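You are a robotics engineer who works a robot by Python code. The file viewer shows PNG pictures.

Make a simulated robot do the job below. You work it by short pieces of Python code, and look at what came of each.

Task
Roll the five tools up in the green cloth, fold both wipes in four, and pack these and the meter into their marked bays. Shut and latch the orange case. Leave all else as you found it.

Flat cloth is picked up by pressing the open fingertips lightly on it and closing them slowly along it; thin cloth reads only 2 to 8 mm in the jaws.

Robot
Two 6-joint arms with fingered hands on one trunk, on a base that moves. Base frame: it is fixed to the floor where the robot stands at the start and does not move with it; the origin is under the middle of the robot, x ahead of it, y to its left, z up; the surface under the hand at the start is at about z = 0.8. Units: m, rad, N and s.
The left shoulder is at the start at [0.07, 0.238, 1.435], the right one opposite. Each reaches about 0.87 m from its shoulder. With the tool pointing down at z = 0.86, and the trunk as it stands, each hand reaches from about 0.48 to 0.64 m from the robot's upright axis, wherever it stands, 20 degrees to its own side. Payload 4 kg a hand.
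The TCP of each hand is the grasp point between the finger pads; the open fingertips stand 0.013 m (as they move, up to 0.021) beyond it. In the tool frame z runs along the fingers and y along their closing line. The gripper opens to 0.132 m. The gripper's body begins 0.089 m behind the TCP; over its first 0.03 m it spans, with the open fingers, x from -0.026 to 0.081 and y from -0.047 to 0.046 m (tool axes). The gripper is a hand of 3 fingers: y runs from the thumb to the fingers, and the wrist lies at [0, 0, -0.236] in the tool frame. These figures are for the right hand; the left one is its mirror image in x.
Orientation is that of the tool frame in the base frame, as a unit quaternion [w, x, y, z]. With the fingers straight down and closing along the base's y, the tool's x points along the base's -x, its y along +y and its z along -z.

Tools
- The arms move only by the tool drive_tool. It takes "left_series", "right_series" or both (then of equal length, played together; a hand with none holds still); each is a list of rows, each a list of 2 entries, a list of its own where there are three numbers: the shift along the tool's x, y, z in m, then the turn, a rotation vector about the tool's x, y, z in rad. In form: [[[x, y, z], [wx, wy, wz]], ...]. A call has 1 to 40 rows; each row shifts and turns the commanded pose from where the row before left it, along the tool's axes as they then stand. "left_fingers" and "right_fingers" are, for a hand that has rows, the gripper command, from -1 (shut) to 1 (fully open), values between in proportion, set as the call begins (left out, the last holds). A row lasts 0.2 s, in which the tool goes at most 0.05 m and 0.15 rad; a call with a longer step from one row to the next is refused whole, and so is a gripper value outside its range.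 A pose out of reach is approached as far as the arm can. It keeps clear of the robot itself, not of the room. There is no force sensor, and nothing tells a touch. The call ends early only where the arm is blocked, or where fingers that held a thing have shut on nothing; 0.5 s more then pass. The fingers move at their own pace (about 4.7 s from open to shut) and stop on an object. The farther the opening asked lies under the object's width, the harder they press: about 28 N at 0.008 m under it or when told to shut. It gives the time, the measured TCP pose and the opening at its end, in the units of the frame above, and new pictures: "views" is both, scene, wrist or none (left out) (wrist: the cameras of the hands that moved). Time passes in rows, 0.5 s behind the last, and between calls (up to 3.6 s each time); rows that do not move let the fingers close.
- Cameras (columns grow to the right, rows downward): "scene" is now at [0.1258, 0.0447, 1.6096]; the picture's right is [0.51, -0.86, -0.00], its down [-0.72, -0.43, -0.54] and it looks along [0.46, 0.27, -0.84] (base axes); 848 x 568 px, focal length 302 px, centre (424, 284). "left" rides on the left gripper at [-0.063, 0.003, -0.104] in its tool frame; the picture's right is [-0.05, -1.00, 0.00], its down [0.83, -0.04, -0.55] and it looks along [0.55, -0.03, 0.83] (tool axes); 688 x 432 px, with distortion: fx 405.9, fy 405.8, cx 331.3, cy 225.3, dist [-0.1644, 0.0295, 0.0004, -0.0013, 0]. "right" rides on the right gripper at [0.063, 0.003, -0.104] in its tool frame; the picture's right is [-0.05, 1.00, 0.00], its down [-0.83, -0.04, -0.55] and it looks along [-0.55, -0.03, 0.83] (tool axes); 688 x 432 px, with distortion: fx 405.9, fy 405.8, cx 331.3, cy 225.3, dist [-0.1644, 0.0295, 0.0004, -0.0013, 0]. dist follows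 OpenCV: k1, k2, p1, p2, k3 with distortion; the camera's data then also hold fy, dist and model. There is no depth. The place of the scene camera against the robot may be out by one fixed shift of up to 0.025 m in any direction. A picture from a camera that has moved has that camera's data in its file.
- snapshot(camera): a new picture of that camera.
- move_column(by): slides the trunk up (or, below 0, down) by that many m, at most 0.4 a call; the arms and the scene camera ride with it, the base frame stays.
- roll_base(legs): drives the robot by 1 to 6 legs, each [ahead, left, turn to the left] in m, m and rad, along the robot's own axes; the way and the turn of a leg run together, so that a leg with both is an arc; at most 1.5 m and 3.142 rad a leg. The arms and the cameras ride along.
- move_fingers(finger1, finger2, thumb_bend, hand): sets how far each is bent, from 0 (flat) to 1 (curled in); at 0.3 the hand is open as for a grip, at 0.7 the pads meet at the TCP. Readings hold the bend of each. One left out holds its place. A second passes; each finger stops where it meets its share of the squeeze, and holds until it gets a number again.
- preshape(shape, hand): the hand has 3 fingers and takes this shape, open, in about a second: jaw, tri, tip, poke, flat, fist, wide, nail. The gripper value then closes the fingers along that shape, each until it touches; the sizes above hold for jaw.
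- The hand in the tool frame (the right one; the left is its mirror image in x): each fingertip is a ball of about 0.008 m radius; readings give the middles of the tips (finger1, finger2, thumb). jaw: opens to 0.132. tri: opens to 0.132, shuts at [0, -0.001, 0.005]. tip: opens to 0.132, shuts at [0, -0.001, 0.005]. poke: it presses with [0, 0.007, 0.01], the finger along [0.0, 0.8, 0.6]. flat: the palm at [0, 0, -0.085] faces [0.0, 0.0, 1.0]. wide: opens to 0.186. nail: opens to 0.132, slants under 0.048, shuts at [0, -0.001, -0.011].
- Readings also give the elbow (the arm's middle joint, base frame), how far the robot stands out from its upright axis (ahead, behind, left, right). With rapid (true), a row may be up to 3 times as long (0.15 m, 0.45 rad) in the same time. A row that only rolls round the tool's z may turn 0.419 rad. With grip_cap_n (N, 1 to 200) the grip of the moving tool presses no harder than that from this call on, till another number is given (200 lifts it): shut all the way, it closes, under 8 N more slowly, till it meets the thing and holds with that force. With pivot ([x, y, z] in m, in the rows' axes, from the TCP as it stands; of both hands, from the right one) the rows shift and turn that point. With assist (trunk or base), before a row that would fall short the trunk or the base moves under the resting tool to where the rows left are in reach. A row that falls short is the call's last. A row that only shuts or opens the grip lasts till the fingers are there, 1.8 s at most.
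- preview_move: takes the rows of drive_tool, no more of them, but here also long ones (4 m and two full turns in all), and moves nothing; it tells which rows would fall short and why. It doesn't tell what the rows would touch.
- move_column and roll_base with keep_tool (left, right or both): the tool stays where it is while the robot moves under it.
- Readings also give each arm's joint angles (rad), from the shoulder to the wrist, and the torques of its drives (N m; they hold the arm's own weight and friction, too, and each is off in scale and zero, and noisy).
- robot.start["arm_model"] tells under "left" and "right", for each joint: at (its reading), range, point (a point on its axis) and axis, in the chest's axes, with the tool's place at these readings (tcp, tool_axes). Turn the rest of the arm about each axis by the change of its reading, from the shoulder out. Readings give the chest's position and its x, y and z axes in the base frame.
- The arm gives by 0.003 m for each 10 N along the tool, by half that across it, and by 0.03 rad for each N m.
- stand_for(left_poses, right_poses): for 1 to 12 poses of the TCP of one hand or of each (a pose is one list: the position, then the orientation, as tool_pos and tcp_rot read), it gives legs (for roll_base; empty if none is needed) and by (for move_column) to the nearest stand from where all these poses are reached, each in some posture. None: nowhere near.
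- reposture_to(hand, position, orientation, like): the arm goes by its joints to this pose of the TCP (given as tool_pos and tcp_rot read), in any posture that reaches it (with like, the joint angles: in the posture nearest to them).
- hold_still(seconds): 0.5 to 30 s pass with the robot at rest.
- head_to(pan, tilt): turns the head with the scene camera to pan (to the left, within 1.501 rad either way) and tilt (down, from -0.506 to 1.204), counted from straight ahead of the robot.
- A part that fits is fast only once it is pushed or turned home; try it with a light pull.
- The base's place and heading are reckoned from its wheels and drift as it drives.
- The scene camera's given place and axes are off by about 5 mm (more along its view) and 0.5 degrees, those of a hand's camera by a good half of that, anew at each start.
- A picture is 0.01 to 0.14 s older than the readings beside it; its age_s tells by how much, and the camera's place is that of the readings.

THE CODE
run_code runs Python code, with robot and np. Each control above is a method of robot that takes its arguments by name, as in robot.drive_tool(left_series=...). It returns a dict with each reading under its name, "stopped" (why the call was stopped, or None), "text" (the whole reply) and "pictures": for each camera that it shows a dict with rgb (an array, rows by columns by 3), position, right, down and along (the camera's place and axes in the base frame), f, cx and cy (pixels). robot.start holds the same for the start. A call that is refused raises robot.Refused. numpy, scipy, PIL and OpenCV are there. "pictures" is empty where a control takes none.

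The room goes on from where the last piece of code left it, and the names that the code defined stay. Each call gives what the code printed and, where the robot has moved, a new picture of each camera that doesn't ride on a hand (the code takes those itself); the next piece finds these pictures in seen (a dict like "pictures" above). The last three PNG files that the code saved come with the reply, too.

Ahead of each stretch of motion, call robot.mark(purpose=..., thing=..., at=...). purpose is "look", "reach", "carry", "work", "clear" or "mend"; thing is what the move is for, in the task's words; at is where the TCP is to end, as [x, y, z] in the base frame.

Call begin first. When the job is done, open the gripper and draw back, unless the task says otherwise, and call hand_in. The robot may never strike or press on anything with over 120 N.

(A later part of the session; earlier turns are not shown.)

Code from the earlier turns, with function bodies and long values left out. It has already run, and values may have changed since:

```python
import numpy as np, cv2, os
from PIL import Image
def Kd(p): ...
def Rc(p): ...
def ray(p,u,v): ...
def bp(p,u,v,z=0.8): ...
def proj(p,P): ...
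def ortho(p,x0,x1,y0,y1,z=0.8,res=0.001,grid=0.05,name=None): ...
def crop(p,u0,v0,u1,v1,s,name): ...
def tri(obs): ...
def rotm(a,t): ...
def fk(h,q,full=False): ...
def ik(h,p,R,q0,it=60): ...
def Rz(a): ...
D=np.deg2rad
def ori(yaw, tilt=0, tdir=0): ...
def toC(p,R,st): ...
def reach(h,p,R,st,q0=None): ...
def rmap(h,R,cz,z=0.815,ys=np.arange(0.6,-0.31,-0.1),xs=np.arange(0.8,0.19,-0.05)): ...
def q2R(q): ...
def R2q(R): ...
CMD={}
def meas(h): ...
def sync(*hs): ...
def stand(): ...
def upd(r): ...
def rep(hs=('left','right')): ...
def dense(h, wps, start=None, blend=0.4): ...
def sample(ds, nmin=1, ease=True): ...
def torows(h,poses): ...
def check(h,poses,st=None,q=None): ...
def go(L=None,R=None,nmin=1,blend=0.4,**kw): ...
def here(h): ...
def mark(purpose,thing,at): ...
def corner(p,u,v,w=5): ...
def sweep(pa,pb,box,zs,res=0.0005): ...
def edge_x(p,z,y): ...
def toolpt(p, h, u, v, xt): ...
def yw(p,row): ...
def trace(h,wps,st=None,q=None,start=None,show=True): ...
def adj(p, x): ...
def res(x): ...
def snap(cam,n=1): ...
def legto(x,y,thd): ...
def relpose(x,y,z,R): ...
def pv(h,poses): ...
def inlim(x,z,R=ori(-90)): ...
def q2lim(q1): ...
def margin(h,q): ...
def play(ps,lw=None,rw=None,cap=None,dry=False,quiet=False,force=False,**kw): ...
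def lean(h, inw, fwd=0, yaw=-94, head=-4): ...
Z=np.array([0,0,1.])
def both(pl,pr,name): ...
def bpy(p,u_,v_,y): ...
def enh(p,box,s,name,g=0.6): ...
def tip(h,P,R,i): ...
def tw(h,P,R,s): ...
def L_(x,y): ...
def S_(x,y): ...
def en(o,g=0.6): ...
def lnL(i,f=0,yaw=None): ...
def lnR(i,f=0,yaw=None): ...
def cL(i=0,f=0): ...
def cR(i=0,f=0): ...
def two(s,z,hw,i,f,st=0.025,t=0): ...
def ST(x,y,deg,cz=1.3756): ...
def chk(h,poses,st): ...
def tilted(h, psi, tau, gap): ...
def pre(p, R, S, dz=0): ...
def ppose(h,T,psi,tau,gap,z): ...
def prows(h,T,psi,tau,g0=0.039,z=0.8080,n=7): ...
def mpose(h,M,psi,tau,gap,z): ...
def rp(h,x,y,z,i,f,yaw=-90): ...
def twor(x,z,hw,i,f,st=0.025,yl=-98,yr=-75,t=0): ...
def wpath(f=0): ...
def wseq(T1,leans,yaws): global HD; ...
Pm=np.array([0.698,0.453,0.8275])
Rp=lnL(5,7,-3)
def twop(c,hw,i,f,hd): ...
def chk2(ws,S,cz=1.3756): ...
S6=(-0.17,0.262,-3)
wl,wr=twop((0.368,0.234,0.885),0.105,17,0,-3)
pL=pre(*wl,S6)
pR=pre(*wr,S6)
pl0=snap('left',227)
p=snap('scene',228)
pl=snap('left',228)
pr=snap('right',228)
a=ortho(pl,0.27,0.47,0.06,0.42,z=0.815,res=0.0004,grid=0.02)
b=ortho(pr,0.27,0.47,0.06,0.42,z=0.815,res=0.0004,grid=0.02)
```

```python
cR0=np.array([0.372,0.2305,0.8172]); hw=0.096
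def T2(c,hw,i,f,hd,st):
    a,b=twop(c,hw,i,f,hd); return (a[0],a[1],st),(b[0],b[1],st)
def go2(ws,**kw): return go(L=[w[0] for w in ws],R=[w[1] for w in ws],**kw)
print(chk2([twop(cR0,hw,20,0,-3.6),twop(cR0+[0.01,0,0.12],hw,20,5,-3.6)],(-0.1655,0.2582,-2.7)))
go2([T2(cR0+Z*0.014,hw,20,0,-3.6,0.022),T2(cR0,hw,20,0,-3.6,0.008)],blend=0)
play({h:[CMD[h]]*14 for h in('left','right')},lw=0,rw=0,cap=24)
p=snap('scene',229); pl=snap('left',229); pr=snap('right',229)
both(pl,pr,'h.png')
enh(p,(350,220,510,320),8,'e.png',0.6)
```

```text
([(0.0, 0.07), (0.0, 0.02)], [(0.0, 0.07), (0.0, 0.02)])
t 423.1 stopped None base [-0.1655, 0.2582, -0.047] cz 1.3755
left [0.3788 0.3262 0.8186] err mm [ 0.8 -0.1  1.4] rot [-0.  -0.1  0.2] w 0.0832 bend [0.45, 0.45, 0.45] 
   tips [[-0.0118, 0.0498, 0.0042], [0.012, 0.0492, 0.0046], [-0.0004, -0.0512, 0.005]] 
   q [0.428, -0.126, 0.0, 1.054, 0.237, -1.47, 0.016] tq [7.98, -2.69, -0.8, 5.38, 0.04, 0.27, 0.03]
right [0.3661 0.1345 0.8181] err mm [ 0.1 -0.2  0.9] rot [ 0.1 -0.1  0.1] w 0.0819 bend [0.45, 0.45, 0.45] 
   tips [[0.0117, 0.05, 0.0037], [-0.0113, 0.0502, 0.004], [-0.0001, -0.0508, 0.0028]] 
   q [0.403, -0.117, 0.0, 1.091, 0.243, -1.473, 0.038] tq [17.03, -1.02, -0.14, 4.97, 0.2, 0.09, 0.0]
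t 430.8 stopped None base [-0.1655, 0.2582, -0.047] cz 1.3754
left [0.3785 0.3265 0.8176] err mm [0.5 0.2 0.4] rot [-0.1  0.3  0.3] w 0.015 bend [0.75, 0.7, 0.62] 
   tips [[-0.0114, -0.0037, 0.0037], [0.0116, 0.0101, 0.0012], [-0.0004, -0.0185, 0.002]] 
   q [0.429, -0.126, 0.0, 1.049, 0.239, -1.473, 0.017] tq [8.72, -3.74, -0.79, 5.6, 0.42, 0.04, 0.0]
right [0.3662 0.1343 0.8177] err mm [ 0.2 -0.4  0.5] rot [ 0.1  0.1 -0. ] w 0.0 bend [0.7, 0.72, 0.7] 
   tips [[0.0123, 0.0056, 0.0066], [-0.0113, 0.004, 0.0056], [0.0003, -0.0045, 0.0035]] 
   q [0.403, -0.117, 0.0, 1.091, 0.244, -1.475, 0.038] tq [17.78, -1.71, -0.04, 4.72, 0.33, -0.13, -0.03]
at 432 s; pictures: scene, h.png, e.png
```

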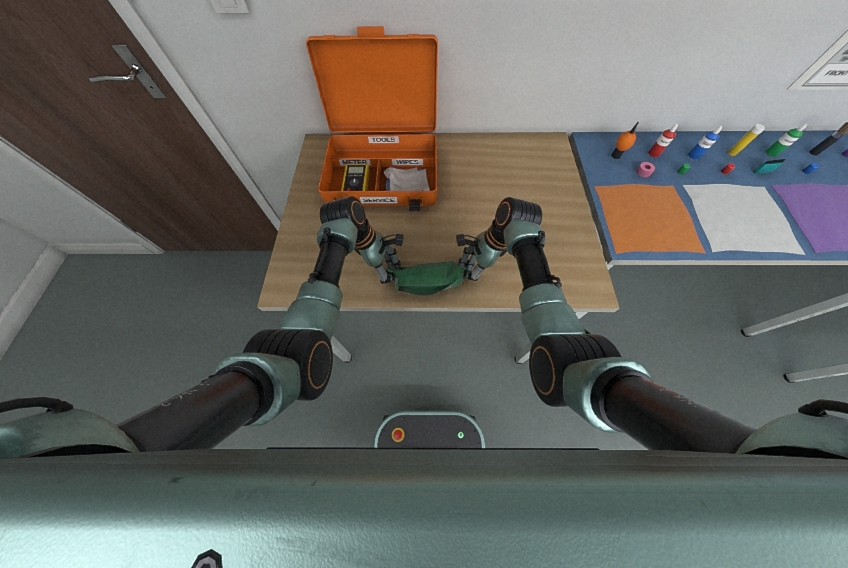

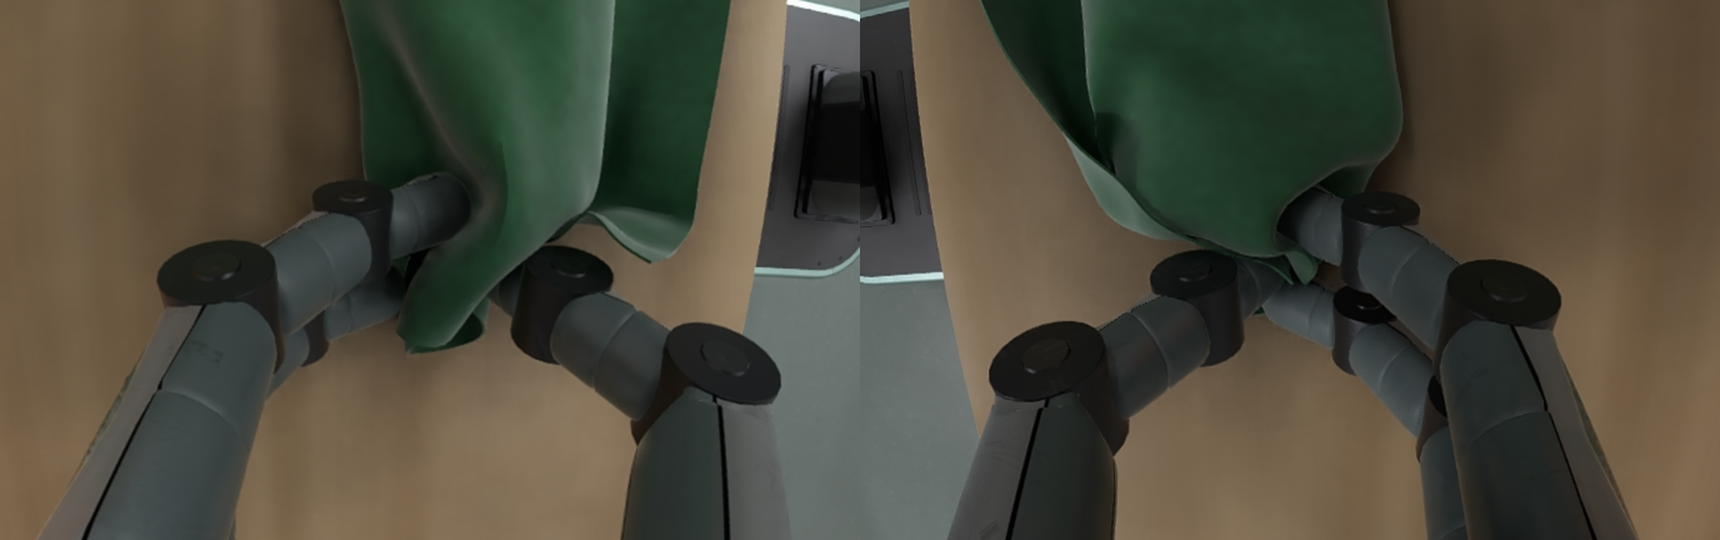

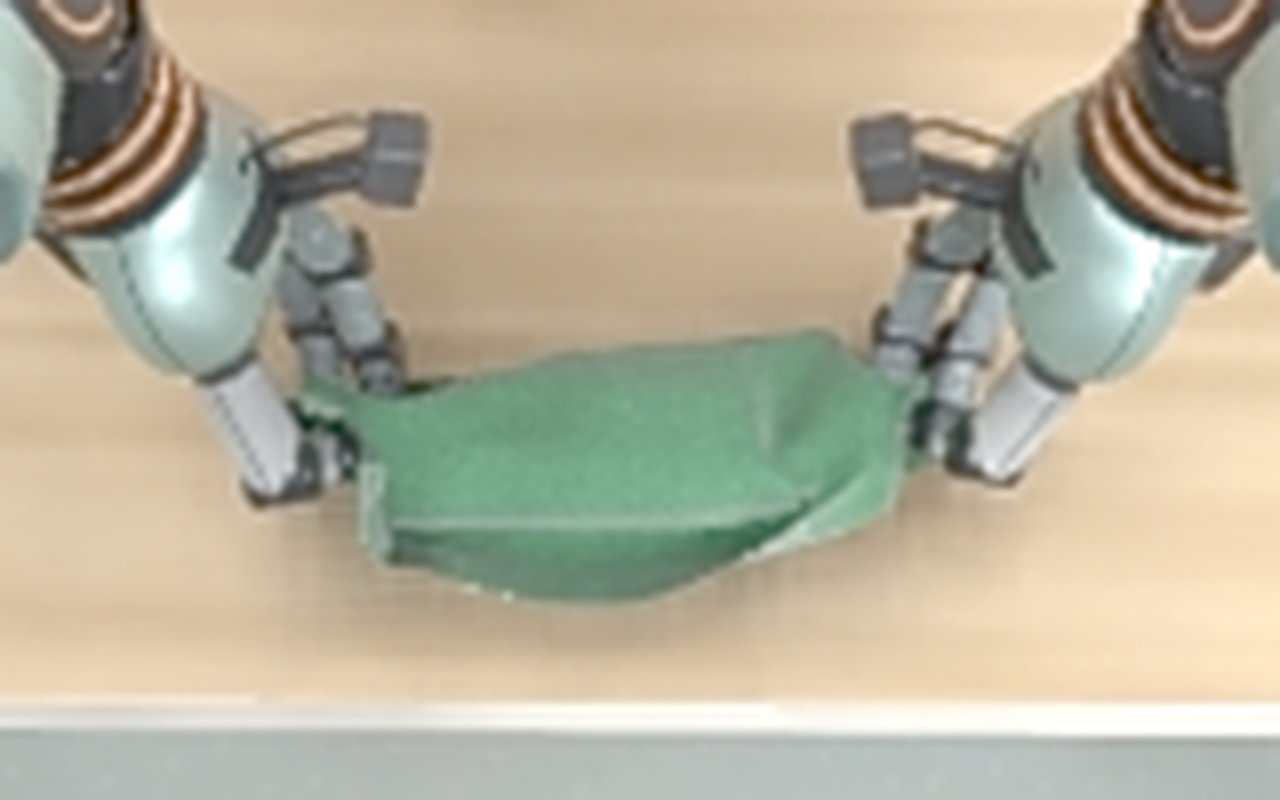

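```python
enh(pr,(150,20,520,320),4,'h.png',0.55)
enh(pl,(230,40,600,330),4,'e.png',0.55)
a=ortho(pl,0.29,0.45,0.08,0.38,z=0.82,res=0.0004,grid=0.02)
b=ortho(pr,0.29,0.45,0.08,0.38,z=0.82,res=0.0004,grid=0.02)
Image.fromarray(np.hstack([a,b])).save('o.png')
```

```text
at 432 s; pictures: h.png, e.png, o.png
```

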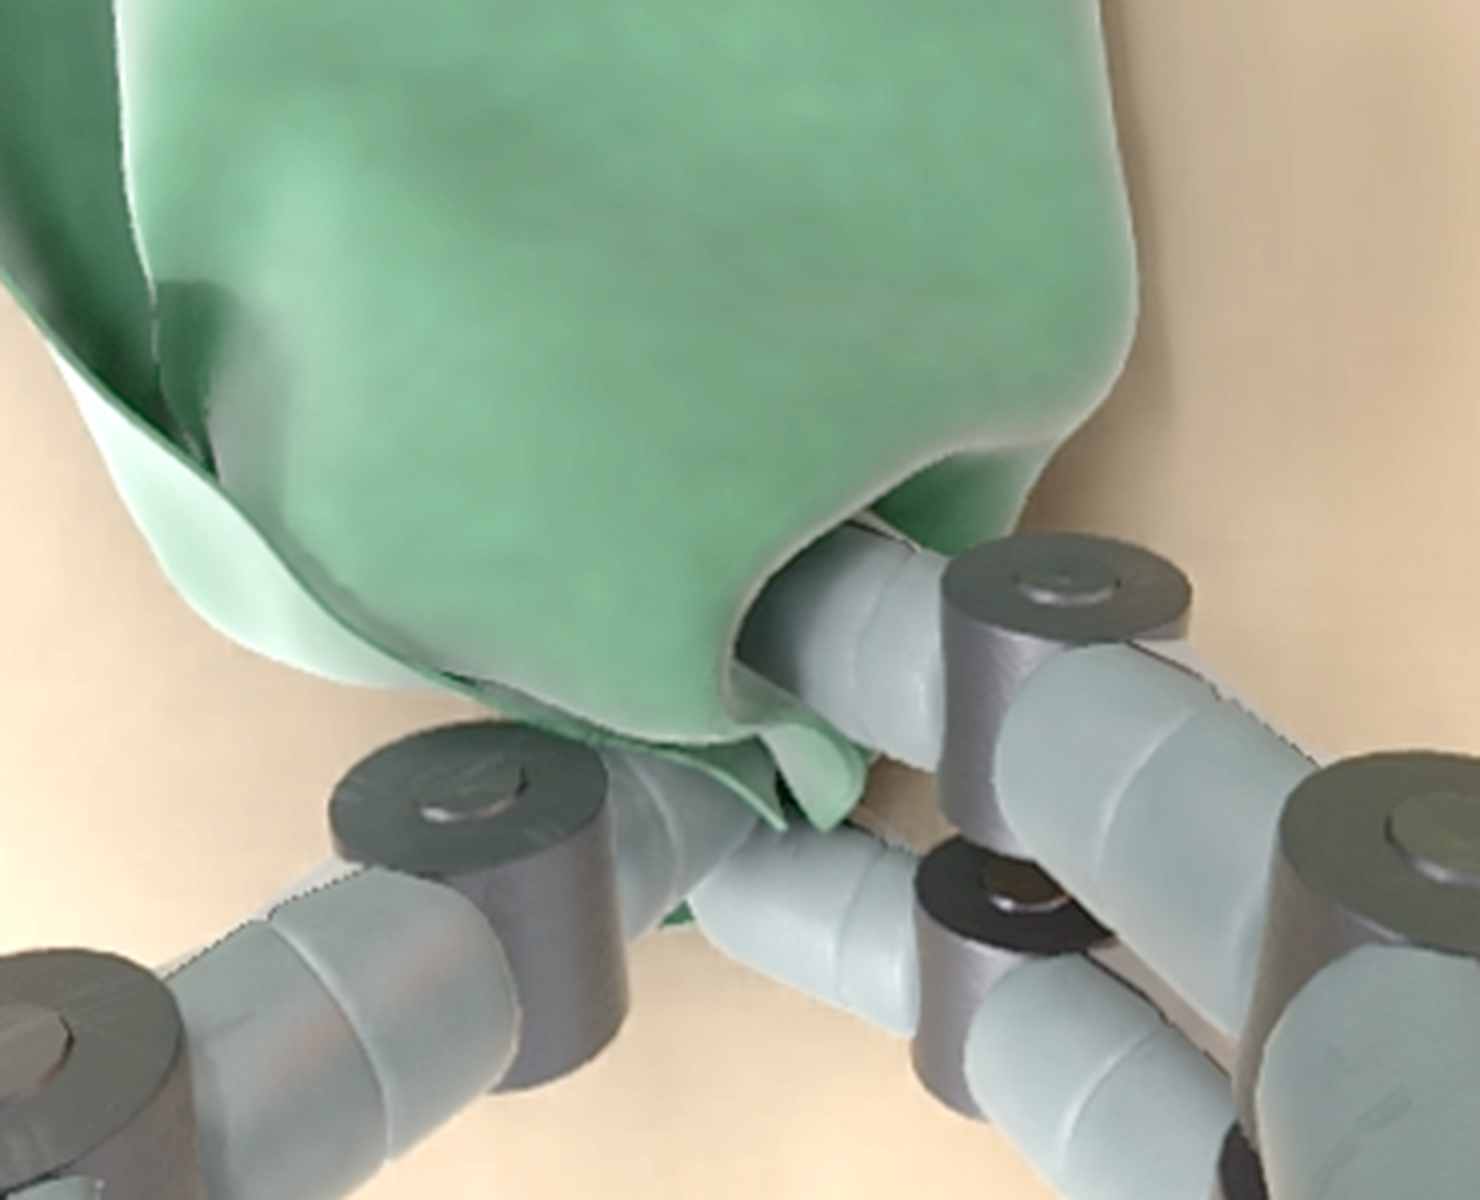

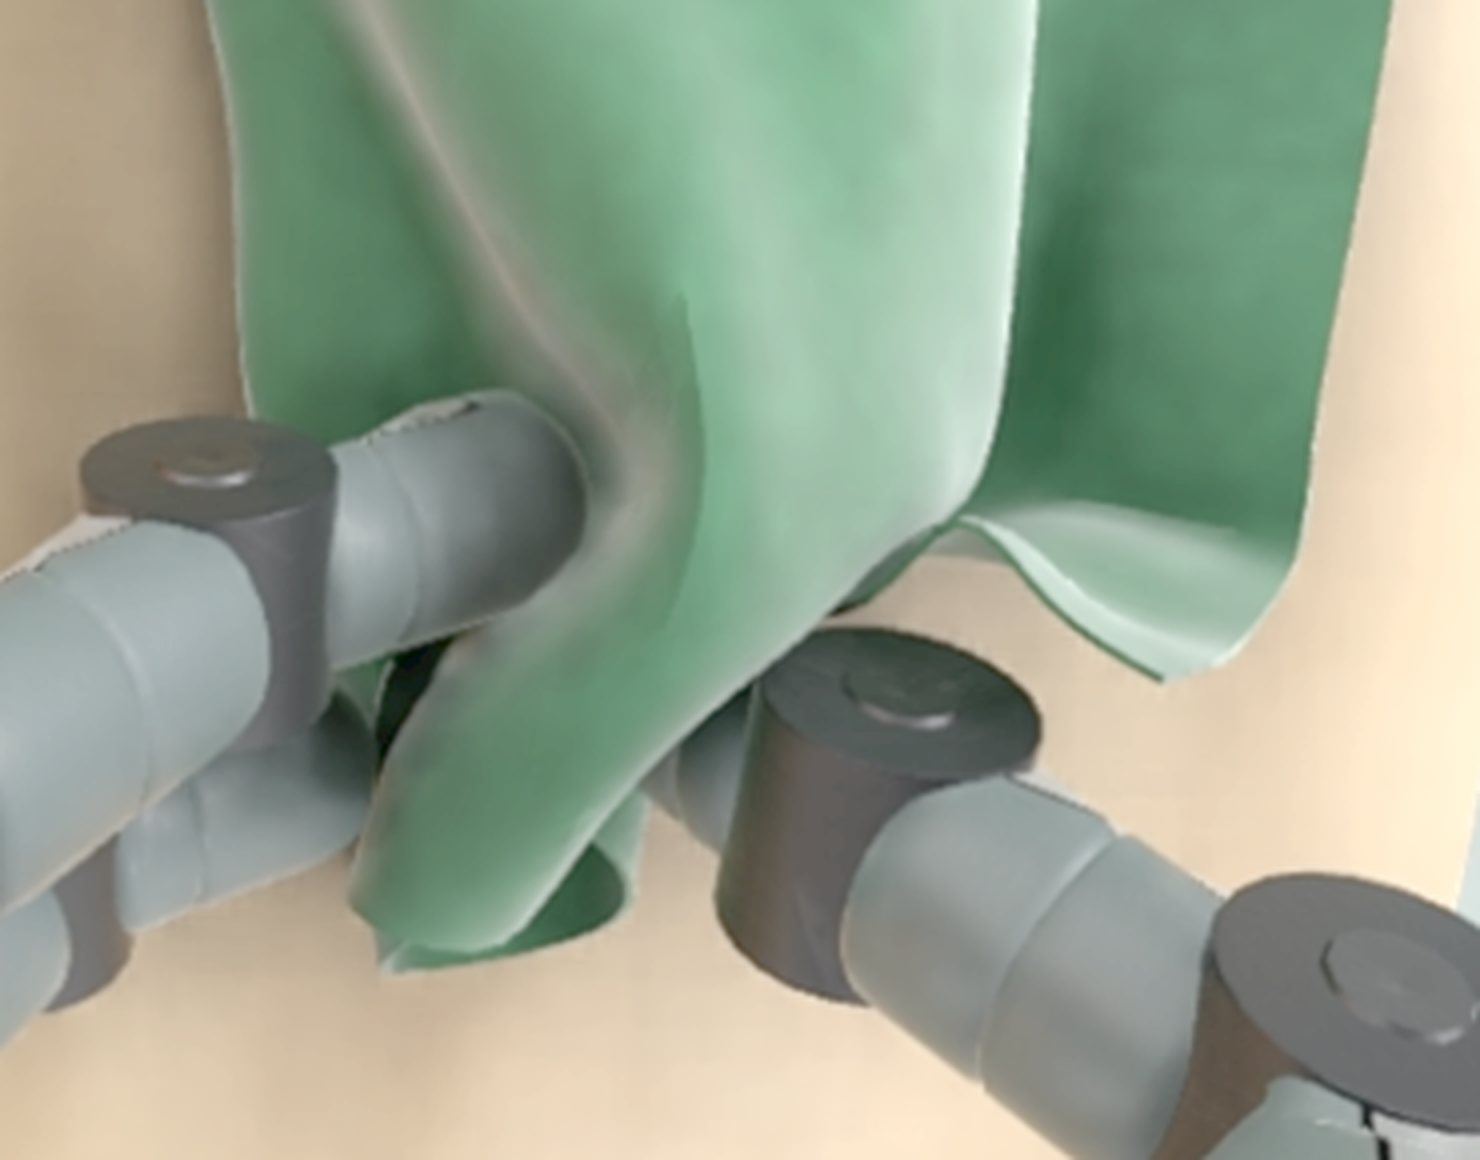

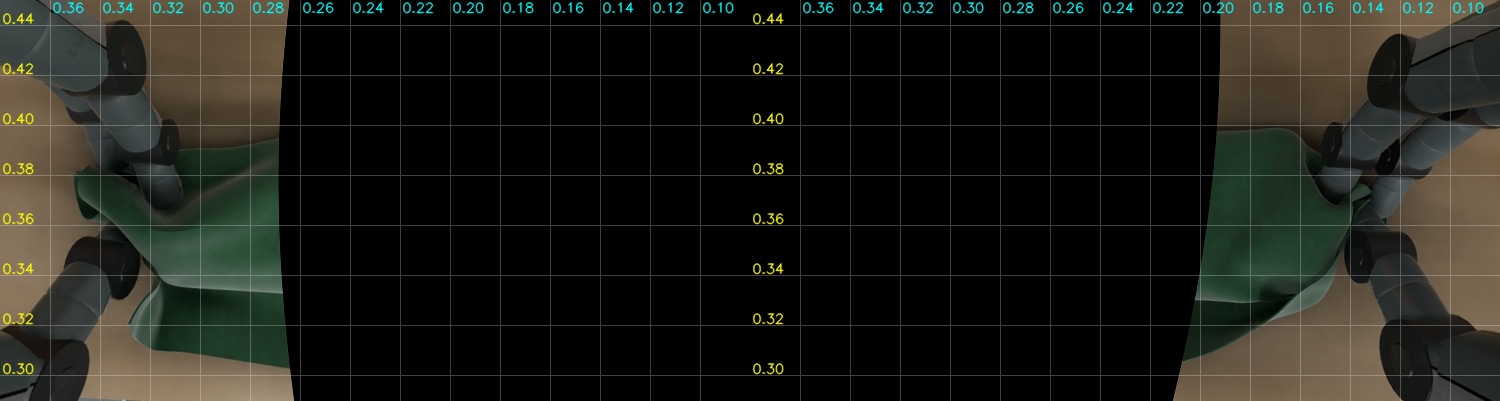

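```python
HD=-3.6
Pr=np.array([0.3655,0.158,0.8183]); Rr=cR(26,0)
print(chk('right',[(Pr,Rr),(Pr+[0.01,0,0.12],cR(28,3))],stand()))
mark('mend','green cloth roll',Pr)
P0,R0=CMD['right']
play({'right':[(P0+Z*0.0005,R0)]*12},rw=0.084,quiet=True)
go(R=[(Pr,Rr,0.01)])
pr=snap('right',230)
Image.fromarray(pr['rgb']).resize((1376,864),Image.LANCZOS).save('h.png')
```

```text
([(0.0, 0.07), (0.0, 0.05)], array([ 0.39, -0.13,  0.  ,  1.44,  0.36, -1.74,  0.13]))
t 436.4 stopped None base [-0.1655, 0.2582, -0.047] cz 1.3754
right [0.3662 0.157  0.8189] err mm [ 0.7 -1.   0.6] rot [-0.4 -0.2 -0.1] w 0.0842 bend [0.44, 0.44, 0.45] 
   tips [[0.012, 0.0496, 0.0052], [-0.0119, 0.0502, 0.0052], [0.0002, -0.0509, 0.0035]] 
   q [0.4, -0.119, 0.0, 1.07, 0.34, -1.445, 0.021] tq [18.01, -1.74, 0.0, 4.58, 0.44, 0.01, -0.06]
at 437 s; pictures: scene, h.png
```

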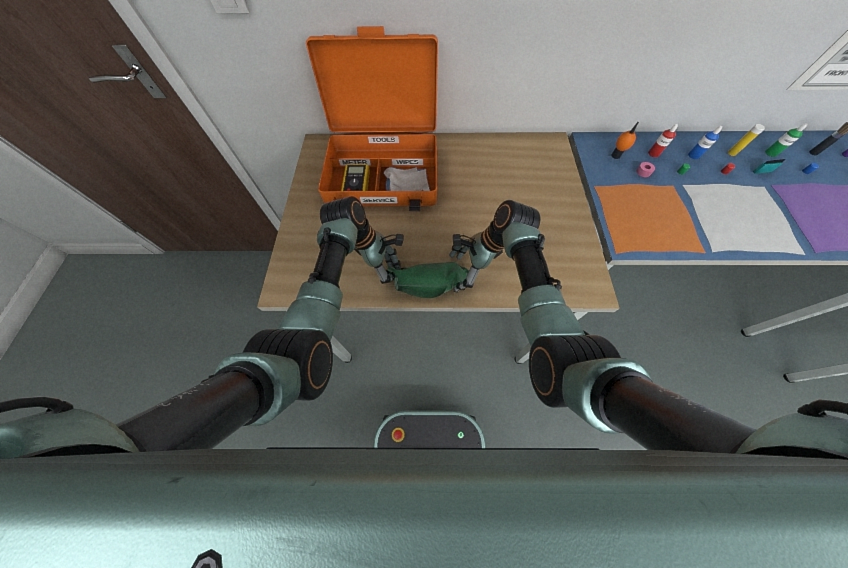

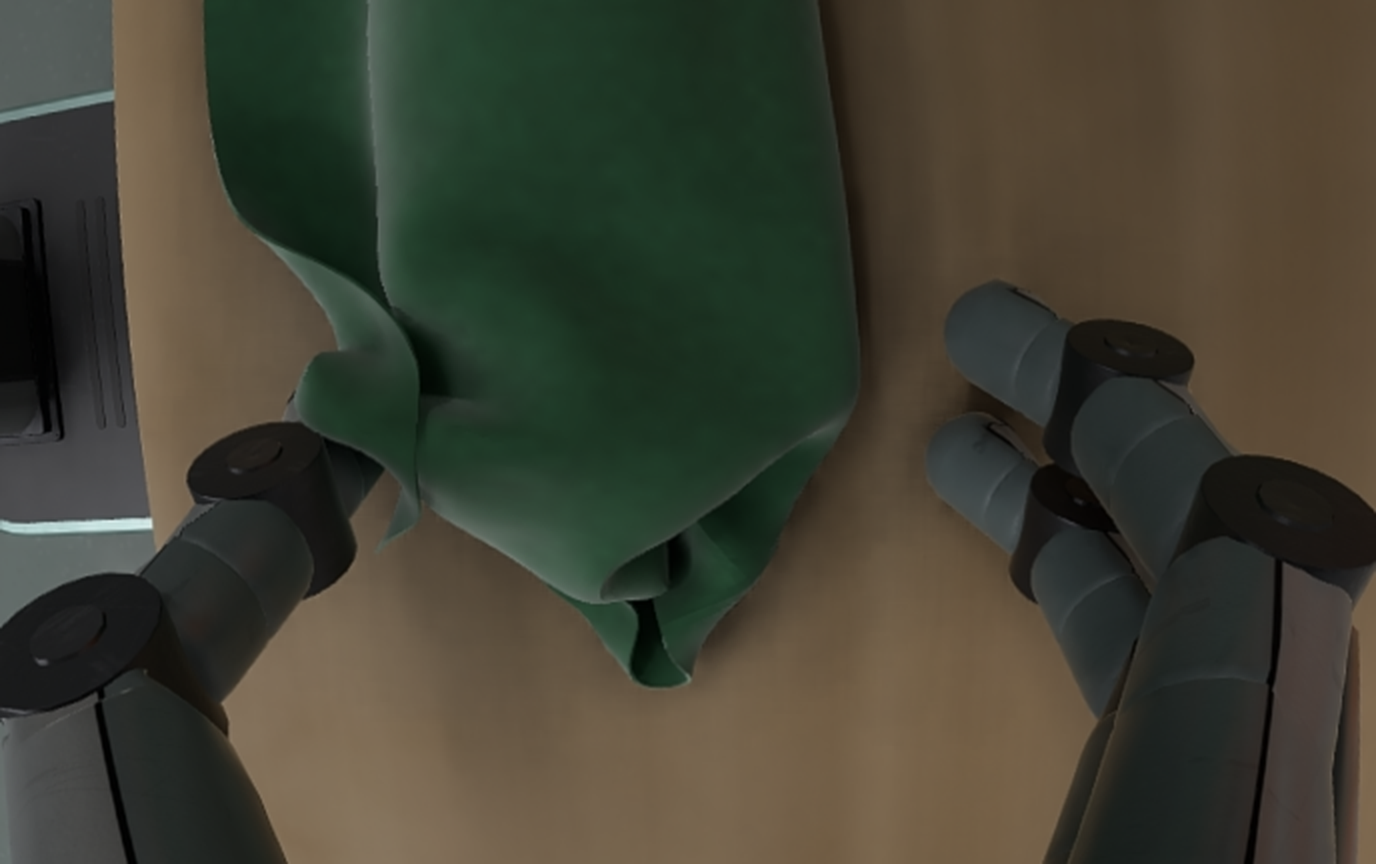

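```python
Pr2=Pr+[-0.002,0.007,0]
print(chk('right',[(Pr2,Rr),(Pr2+[0.01,0,0.12],cR(29,3))],stand()))
play({'right':[(Pr+(Pr2-Pr)*min(1,k/3),Rr) for k in range(1,15)]},rw=0,cap=24)
p=snap('scene',231); pl=snap('left',231); pr=snap('right',231)
both(pl,pr,'h.png')
enh(p,(350,220,510,320),8,'e.png',0.6)
```

```text
([(0.0, 0.06), (0.0, 0.04)], array([ 0.38, -0.14,  0.  ,  1.44,  0.37, -1.73,  0.13]))
t 439.8 stopped None base [-0.1655, 0.2582, -0.047] cz 1.3754
right [0.3644 0.1644 0.8198] err mm [ 0.9 -0.6  1.5] rot [-0.2 -0.1 -0.1] w 0.0499 bend [0.63, 0.62, 0.45] 
   tips [[0.0116, 0.0193, 0.006], [-0.0119, 0.0201, 0.0062], [-0.0003, -0.0526, 0.0041]] 
   q [0.393, -0.134, 0.0, 1.08, 0.328, -1.447, 0.03] tq [16.26, -1.29, 0.04, 3.9, 0.11, -0.46, 0.01]
at 440 s; pictures: scene, h.png, e.png
```

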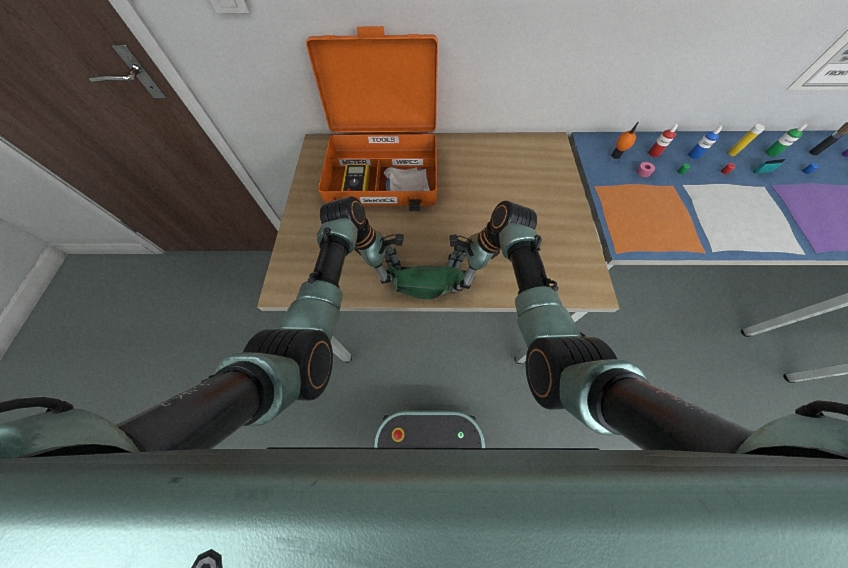

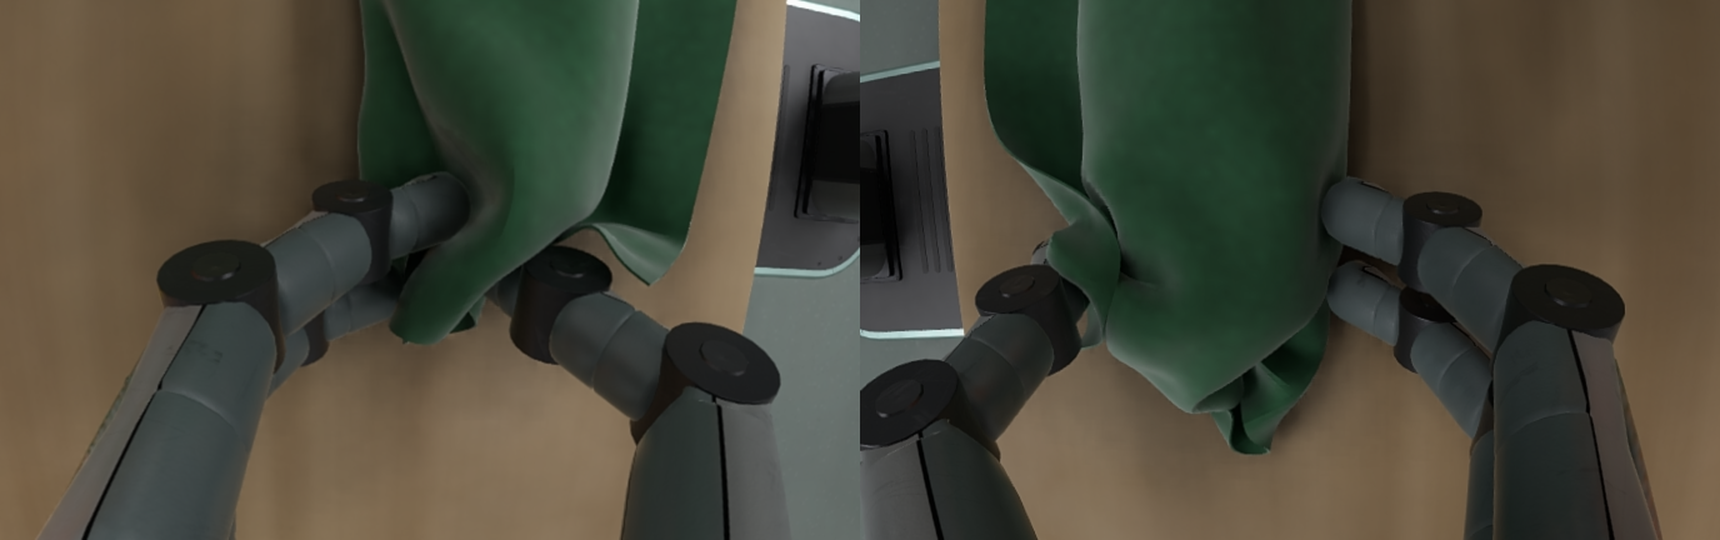

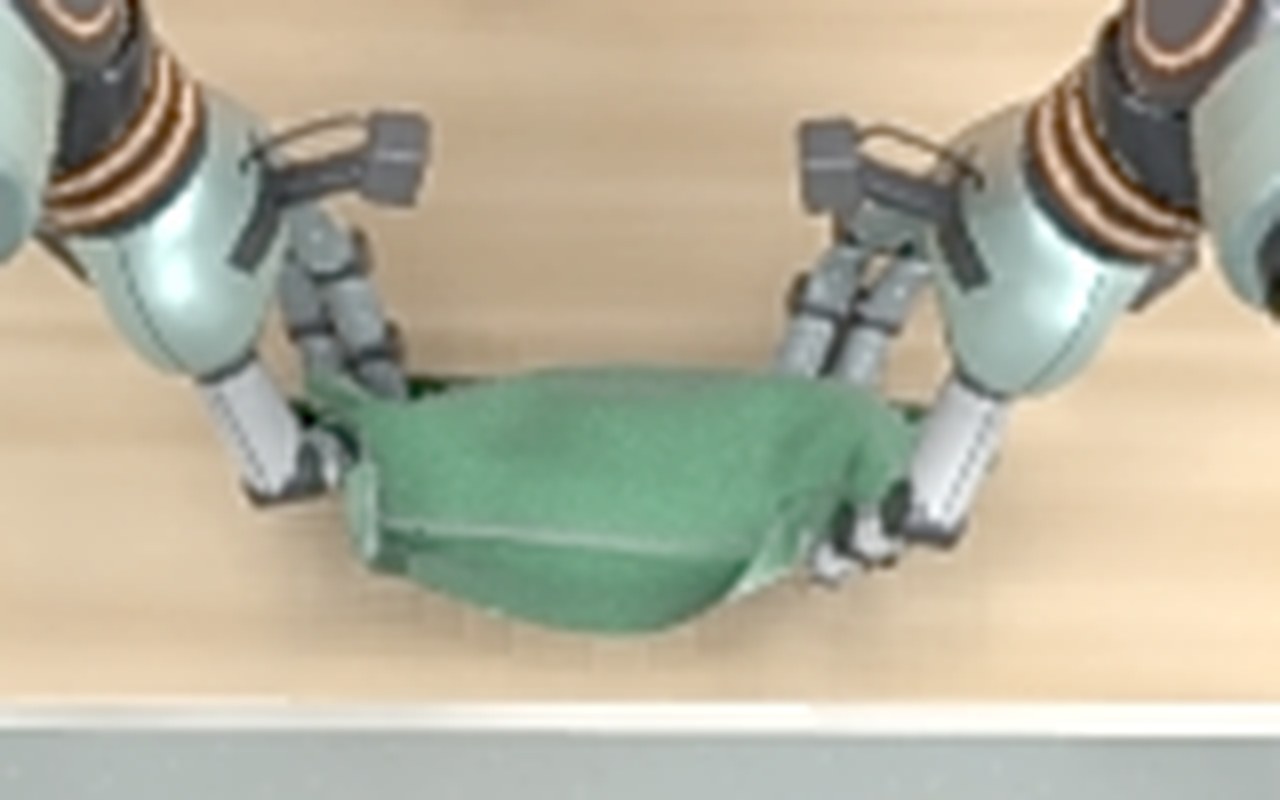

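```python
r=upd(robot.hold_still(seconds=0.5)); rep()
p=snap('scene',232); pl=snap('left',232); pr=snap('right',232)
enh(pr,(100,0,560,400),3,'h.png',0.55)
a=ortho(pl,0.28,0.44,0.08,0.38,z=0.82,res=0.0004,grid=0.02)
b=ortho(pr,0.28,0.44,0.08,0.38,z=0.82,res=0.0004,grid=0.02)
Image.fromarray(np.maximum(a,b)).resize((1500,800)).save('o.png')
```

```text
t 440.3 stopped None base [-0.1655, 0.2582, -0.047] cz 1.3754
left [0.3784 0.3264 0.8179] err mm [0.4 0.1 0.7] rot [-0.1  0.3  0.3] w 0.0147 bend [0.75, 0.7, 0.62] 
   tips [[-0.0114, -0.0037, 0.0037], [0.0116, 0.0101, 0.0012], [-0.0004, -0.0185, 0.002]] 
   q [0.429, -0.126, 0.0, 1.049, 0.239, -1.473, 0.017] tq [8.57, -2.38, -0.87, 5.38, 0.24, 0.06, 0.0]
right [0.3645 0.1643 0.8201] err mm [ 1.  -0.7  1.8] rot [-0.2 -0.2 -0.2] w 0.047 bend [0.64, 0.64, 0.45] 
   tips [[0.0126, 0.0169, 0.0059], [-0.0125, 0.0187, 0.0058], [-0.0003, -0.0526, 0.0041]] 
   q [0.393, -0.133, 0.0, 1.08, 0.328, -1.447, 0.03] tq [15.51, -0.98, 0.05, 3.63, 0.15, -0.56, -0.04]
at 453 s; pictures: scene, h.png, o.png
```

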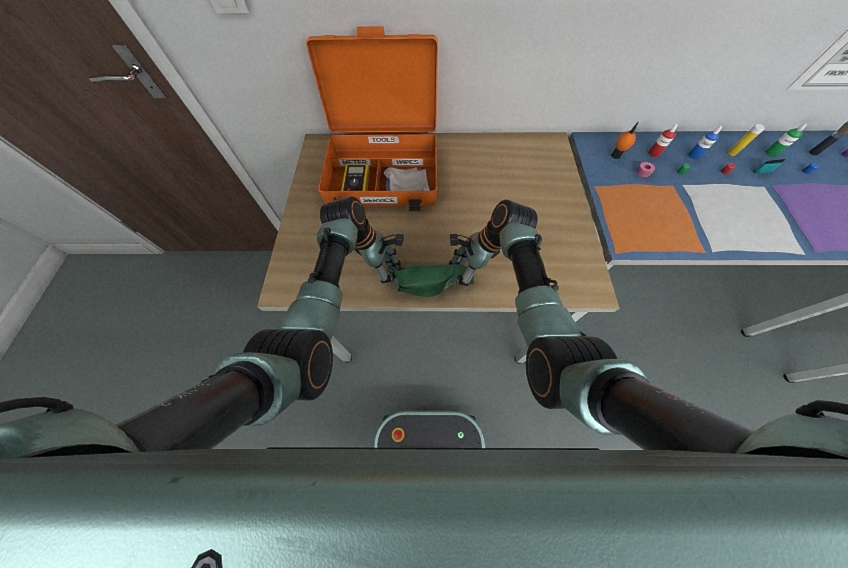

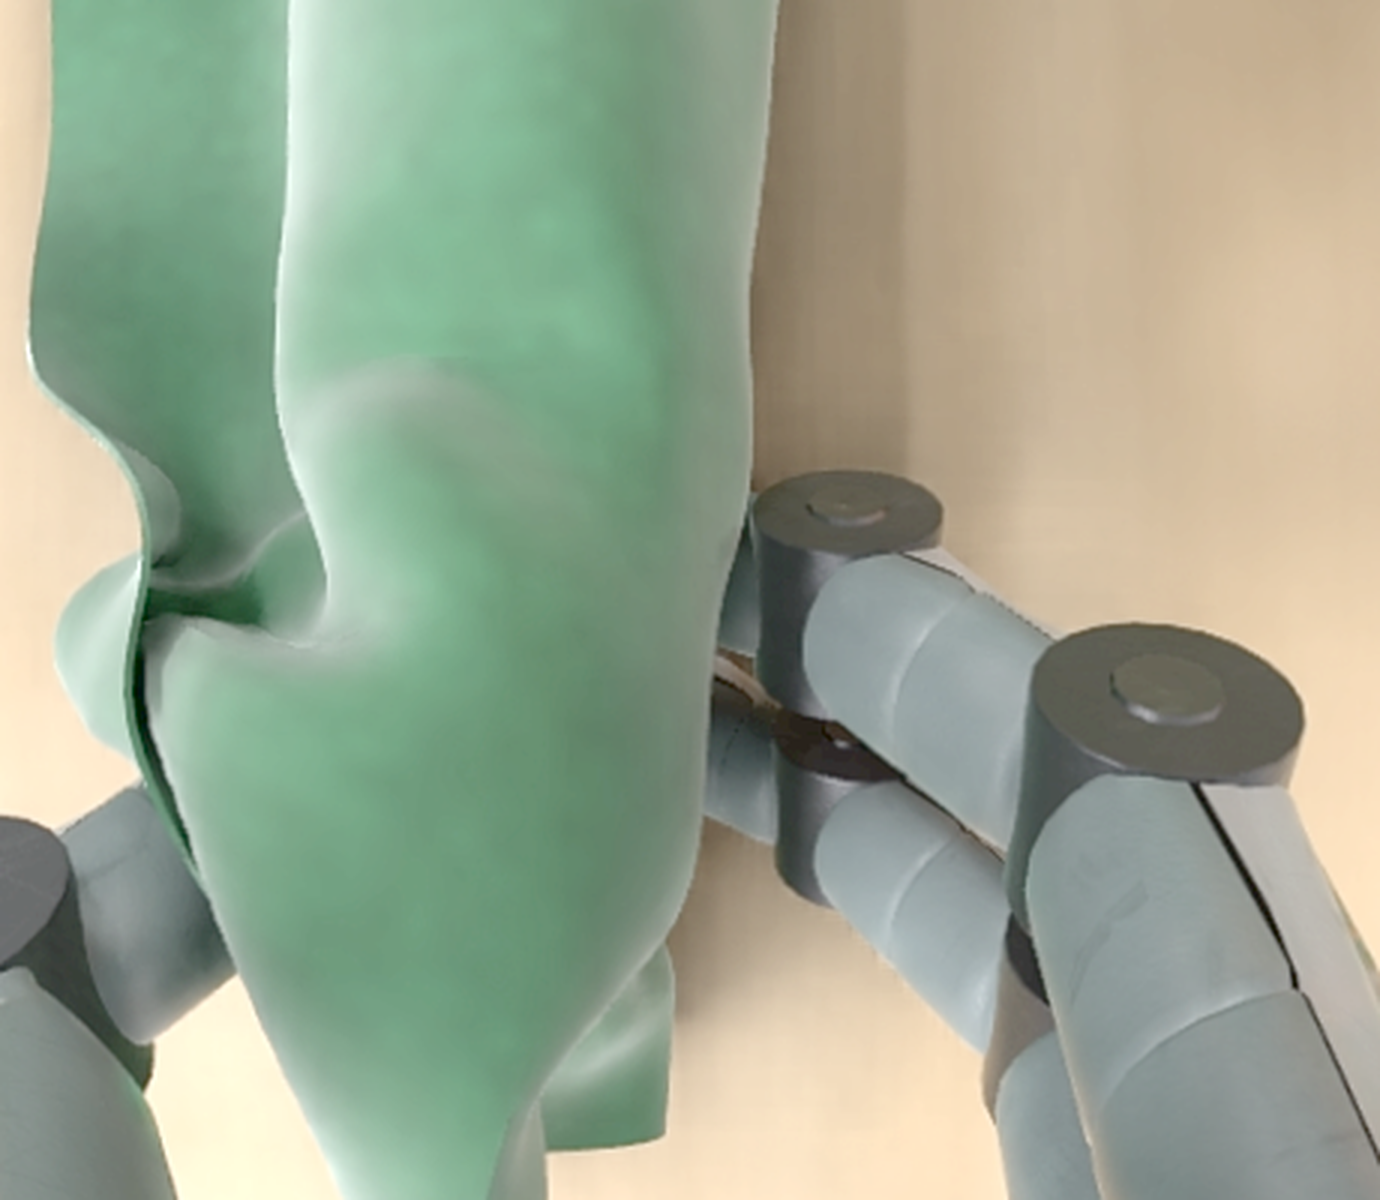

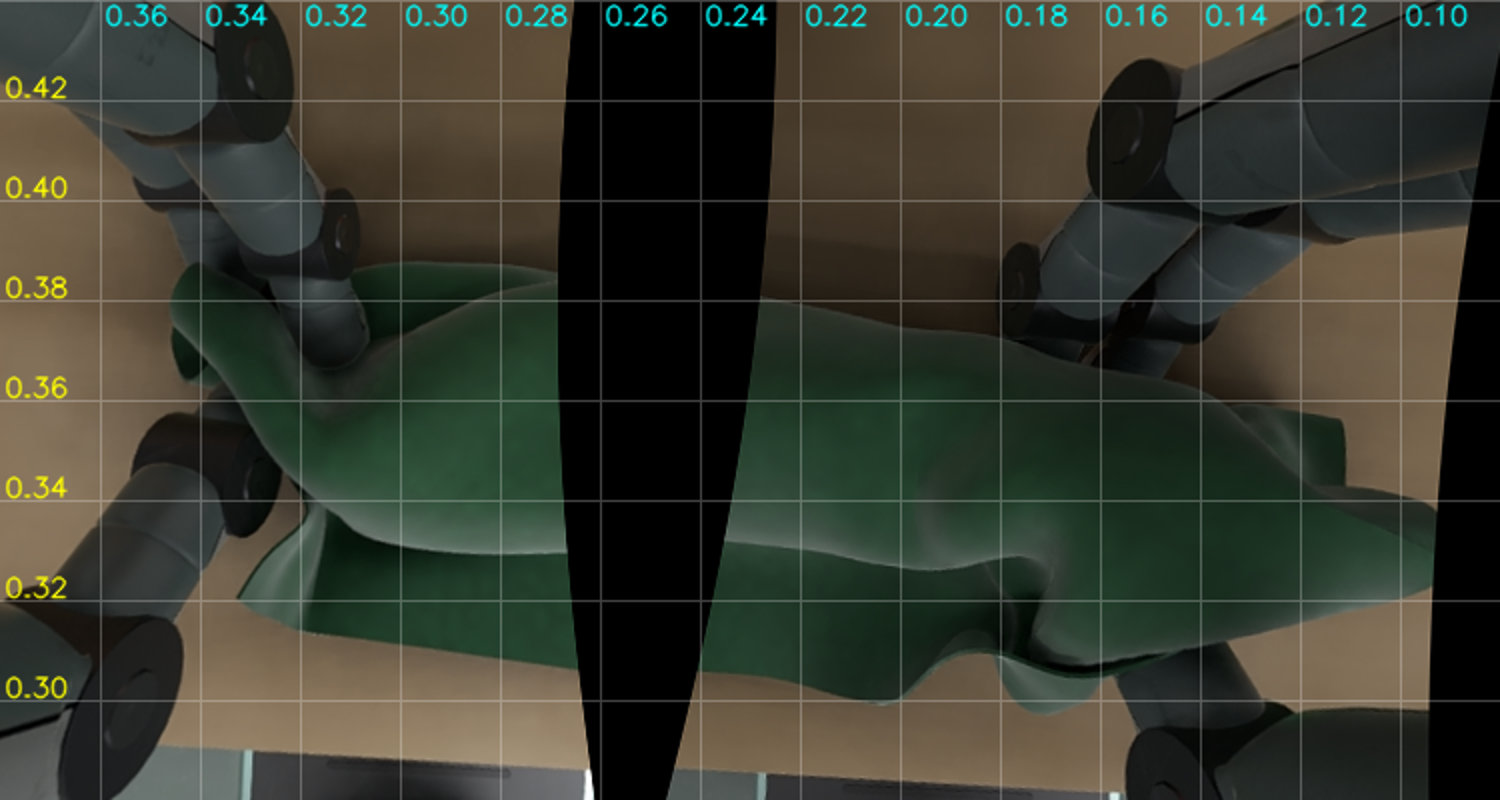

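```python
r=robot.snapshot(camera='right'); print(list(r.keys())[:40]); 
if 'right_width' in r: upd(r); rep()
else: print(r['text'][:500])
pr=snap('right',233); pl=snap('left',233); p=snap('scene',233); both(pl,pr,'h.png'); enh(p,(350,220,510,320),8,'e.png',0.6)
```

```text
['stopped', 'text', 'taken', 'pictures']
taken
at 453 s; pictures: h.png, e.png
```

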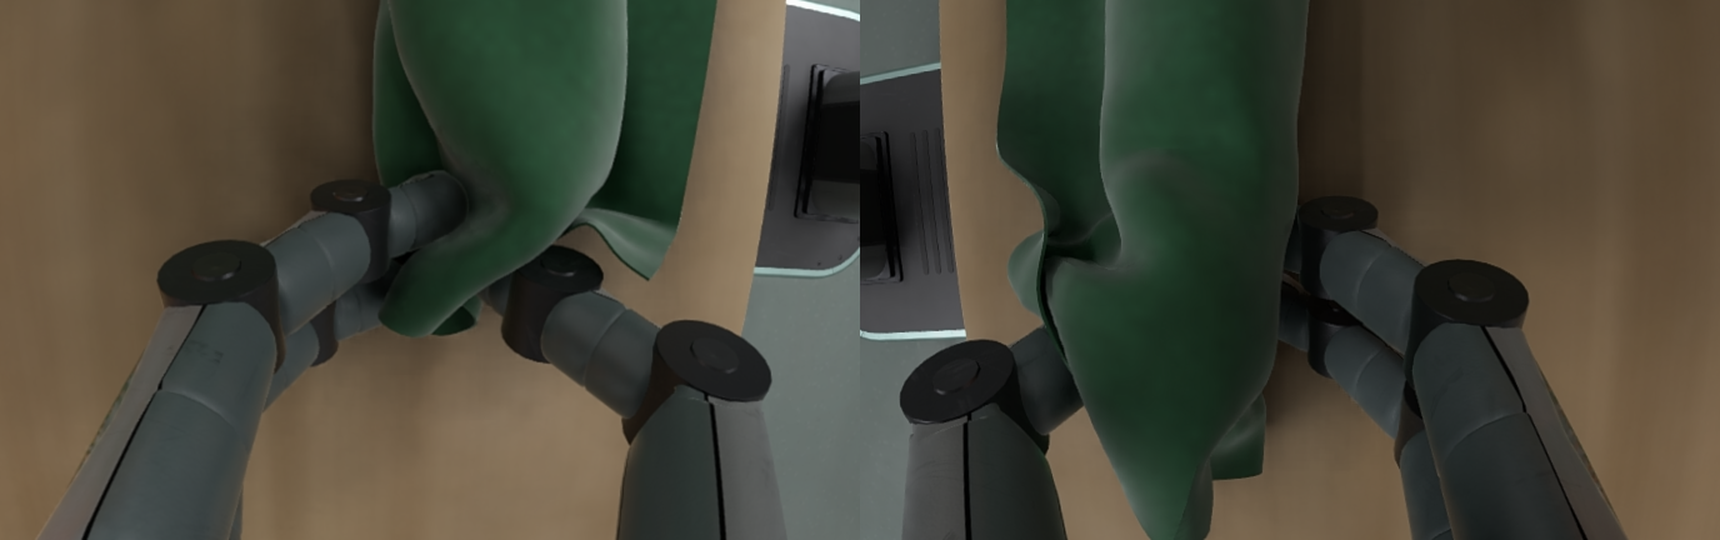

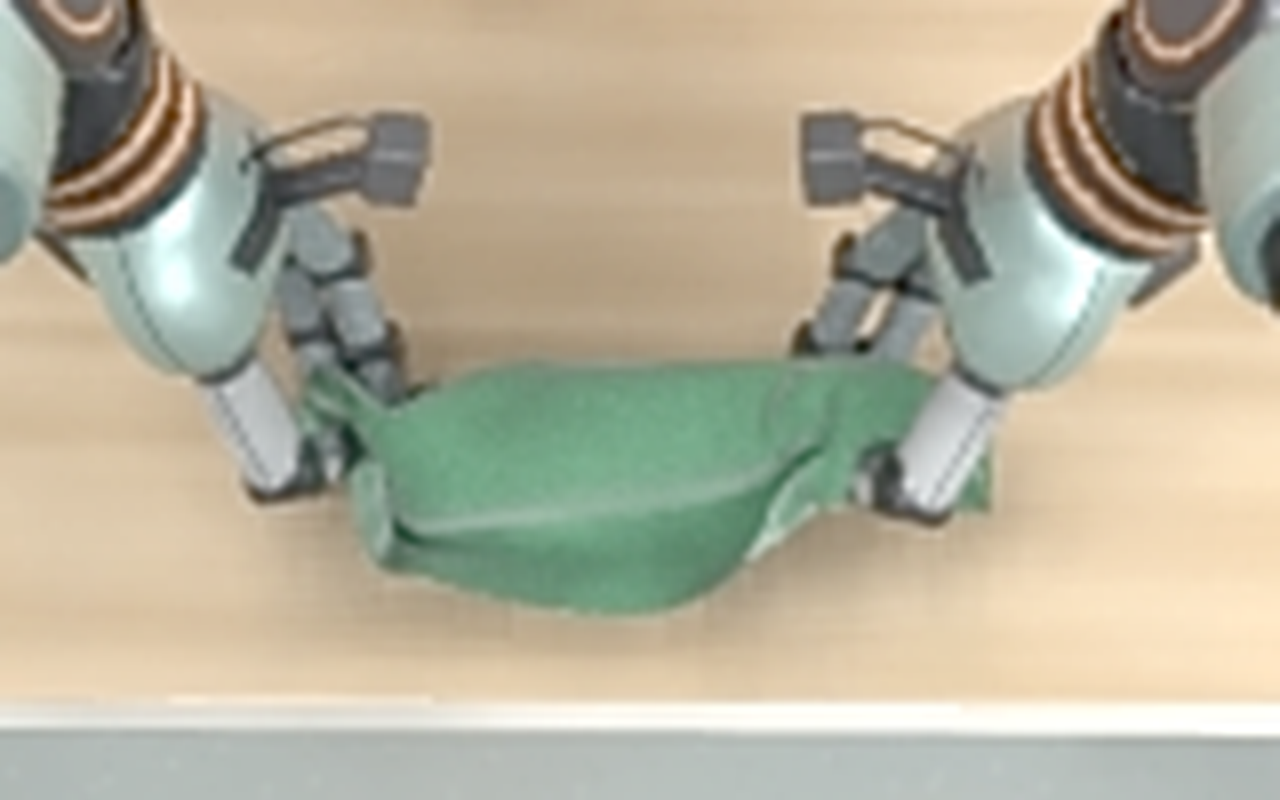

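```python
PL0,RL0=CMD['left']; PR0,RR0=CMD['right']
mark('carry','green cloth roll',(0.825,0.42,0.85))
go(L=[(PL0+Z*0.04,RL0,0.009)],R=[(PR0+Z*0.04+[0.006,0,0],RR0,0.009)])
pr=snap('right',234); pl=snap('left',234); p=snap('scene',234); both(pl,pr,'h.png'); enh(p,(350,210,510,320),8,'e.png',0.6)
```

```text
t 454.6 stopped None base [-0.1655, 0.2582, -0.047] cz 1.3754
left [0.3779 0.3265 0.8574] err mm [-0.1  0.2  0.2] rot [-0.1  0.3  0.3] w 0.0109 bend [0.74, 0.71, 0.63] 
   tips [[-0.0124, -0.003, 0.0045], [0.0119, 0.0077, 0.0027], [0.0003, -0.0169, 0.0025]] 
   q [0.408, -0.138, 0.0, 1.208, 0.225, -1.604, 0.051] tq [9.79, -3.93, -0.91, 6.23, 0.4, 0.13, 0.02]
right [0.3702 0.1643 0.8582] err mm [ 0.7 -0.7 -0.1] rot [-0.2 -0.1 -0.1] w 0.008 bend [0.76, 0.77, 0.61] 
   tips [[0.0124, -0.0068, 0.0019], [-0.0114, -0.0082, 0.0005], [-0.0005, -0.0188, 0.002]] 
   q [0.394, -0.145, 0.0, 1.199, 0.314, -1.56, 0.072] tq [20.39, -1.84, 0.19, 5.2, 0.42, 0.01, -0.09]
at 455 s; pictures: scene, h.png, e.png
```

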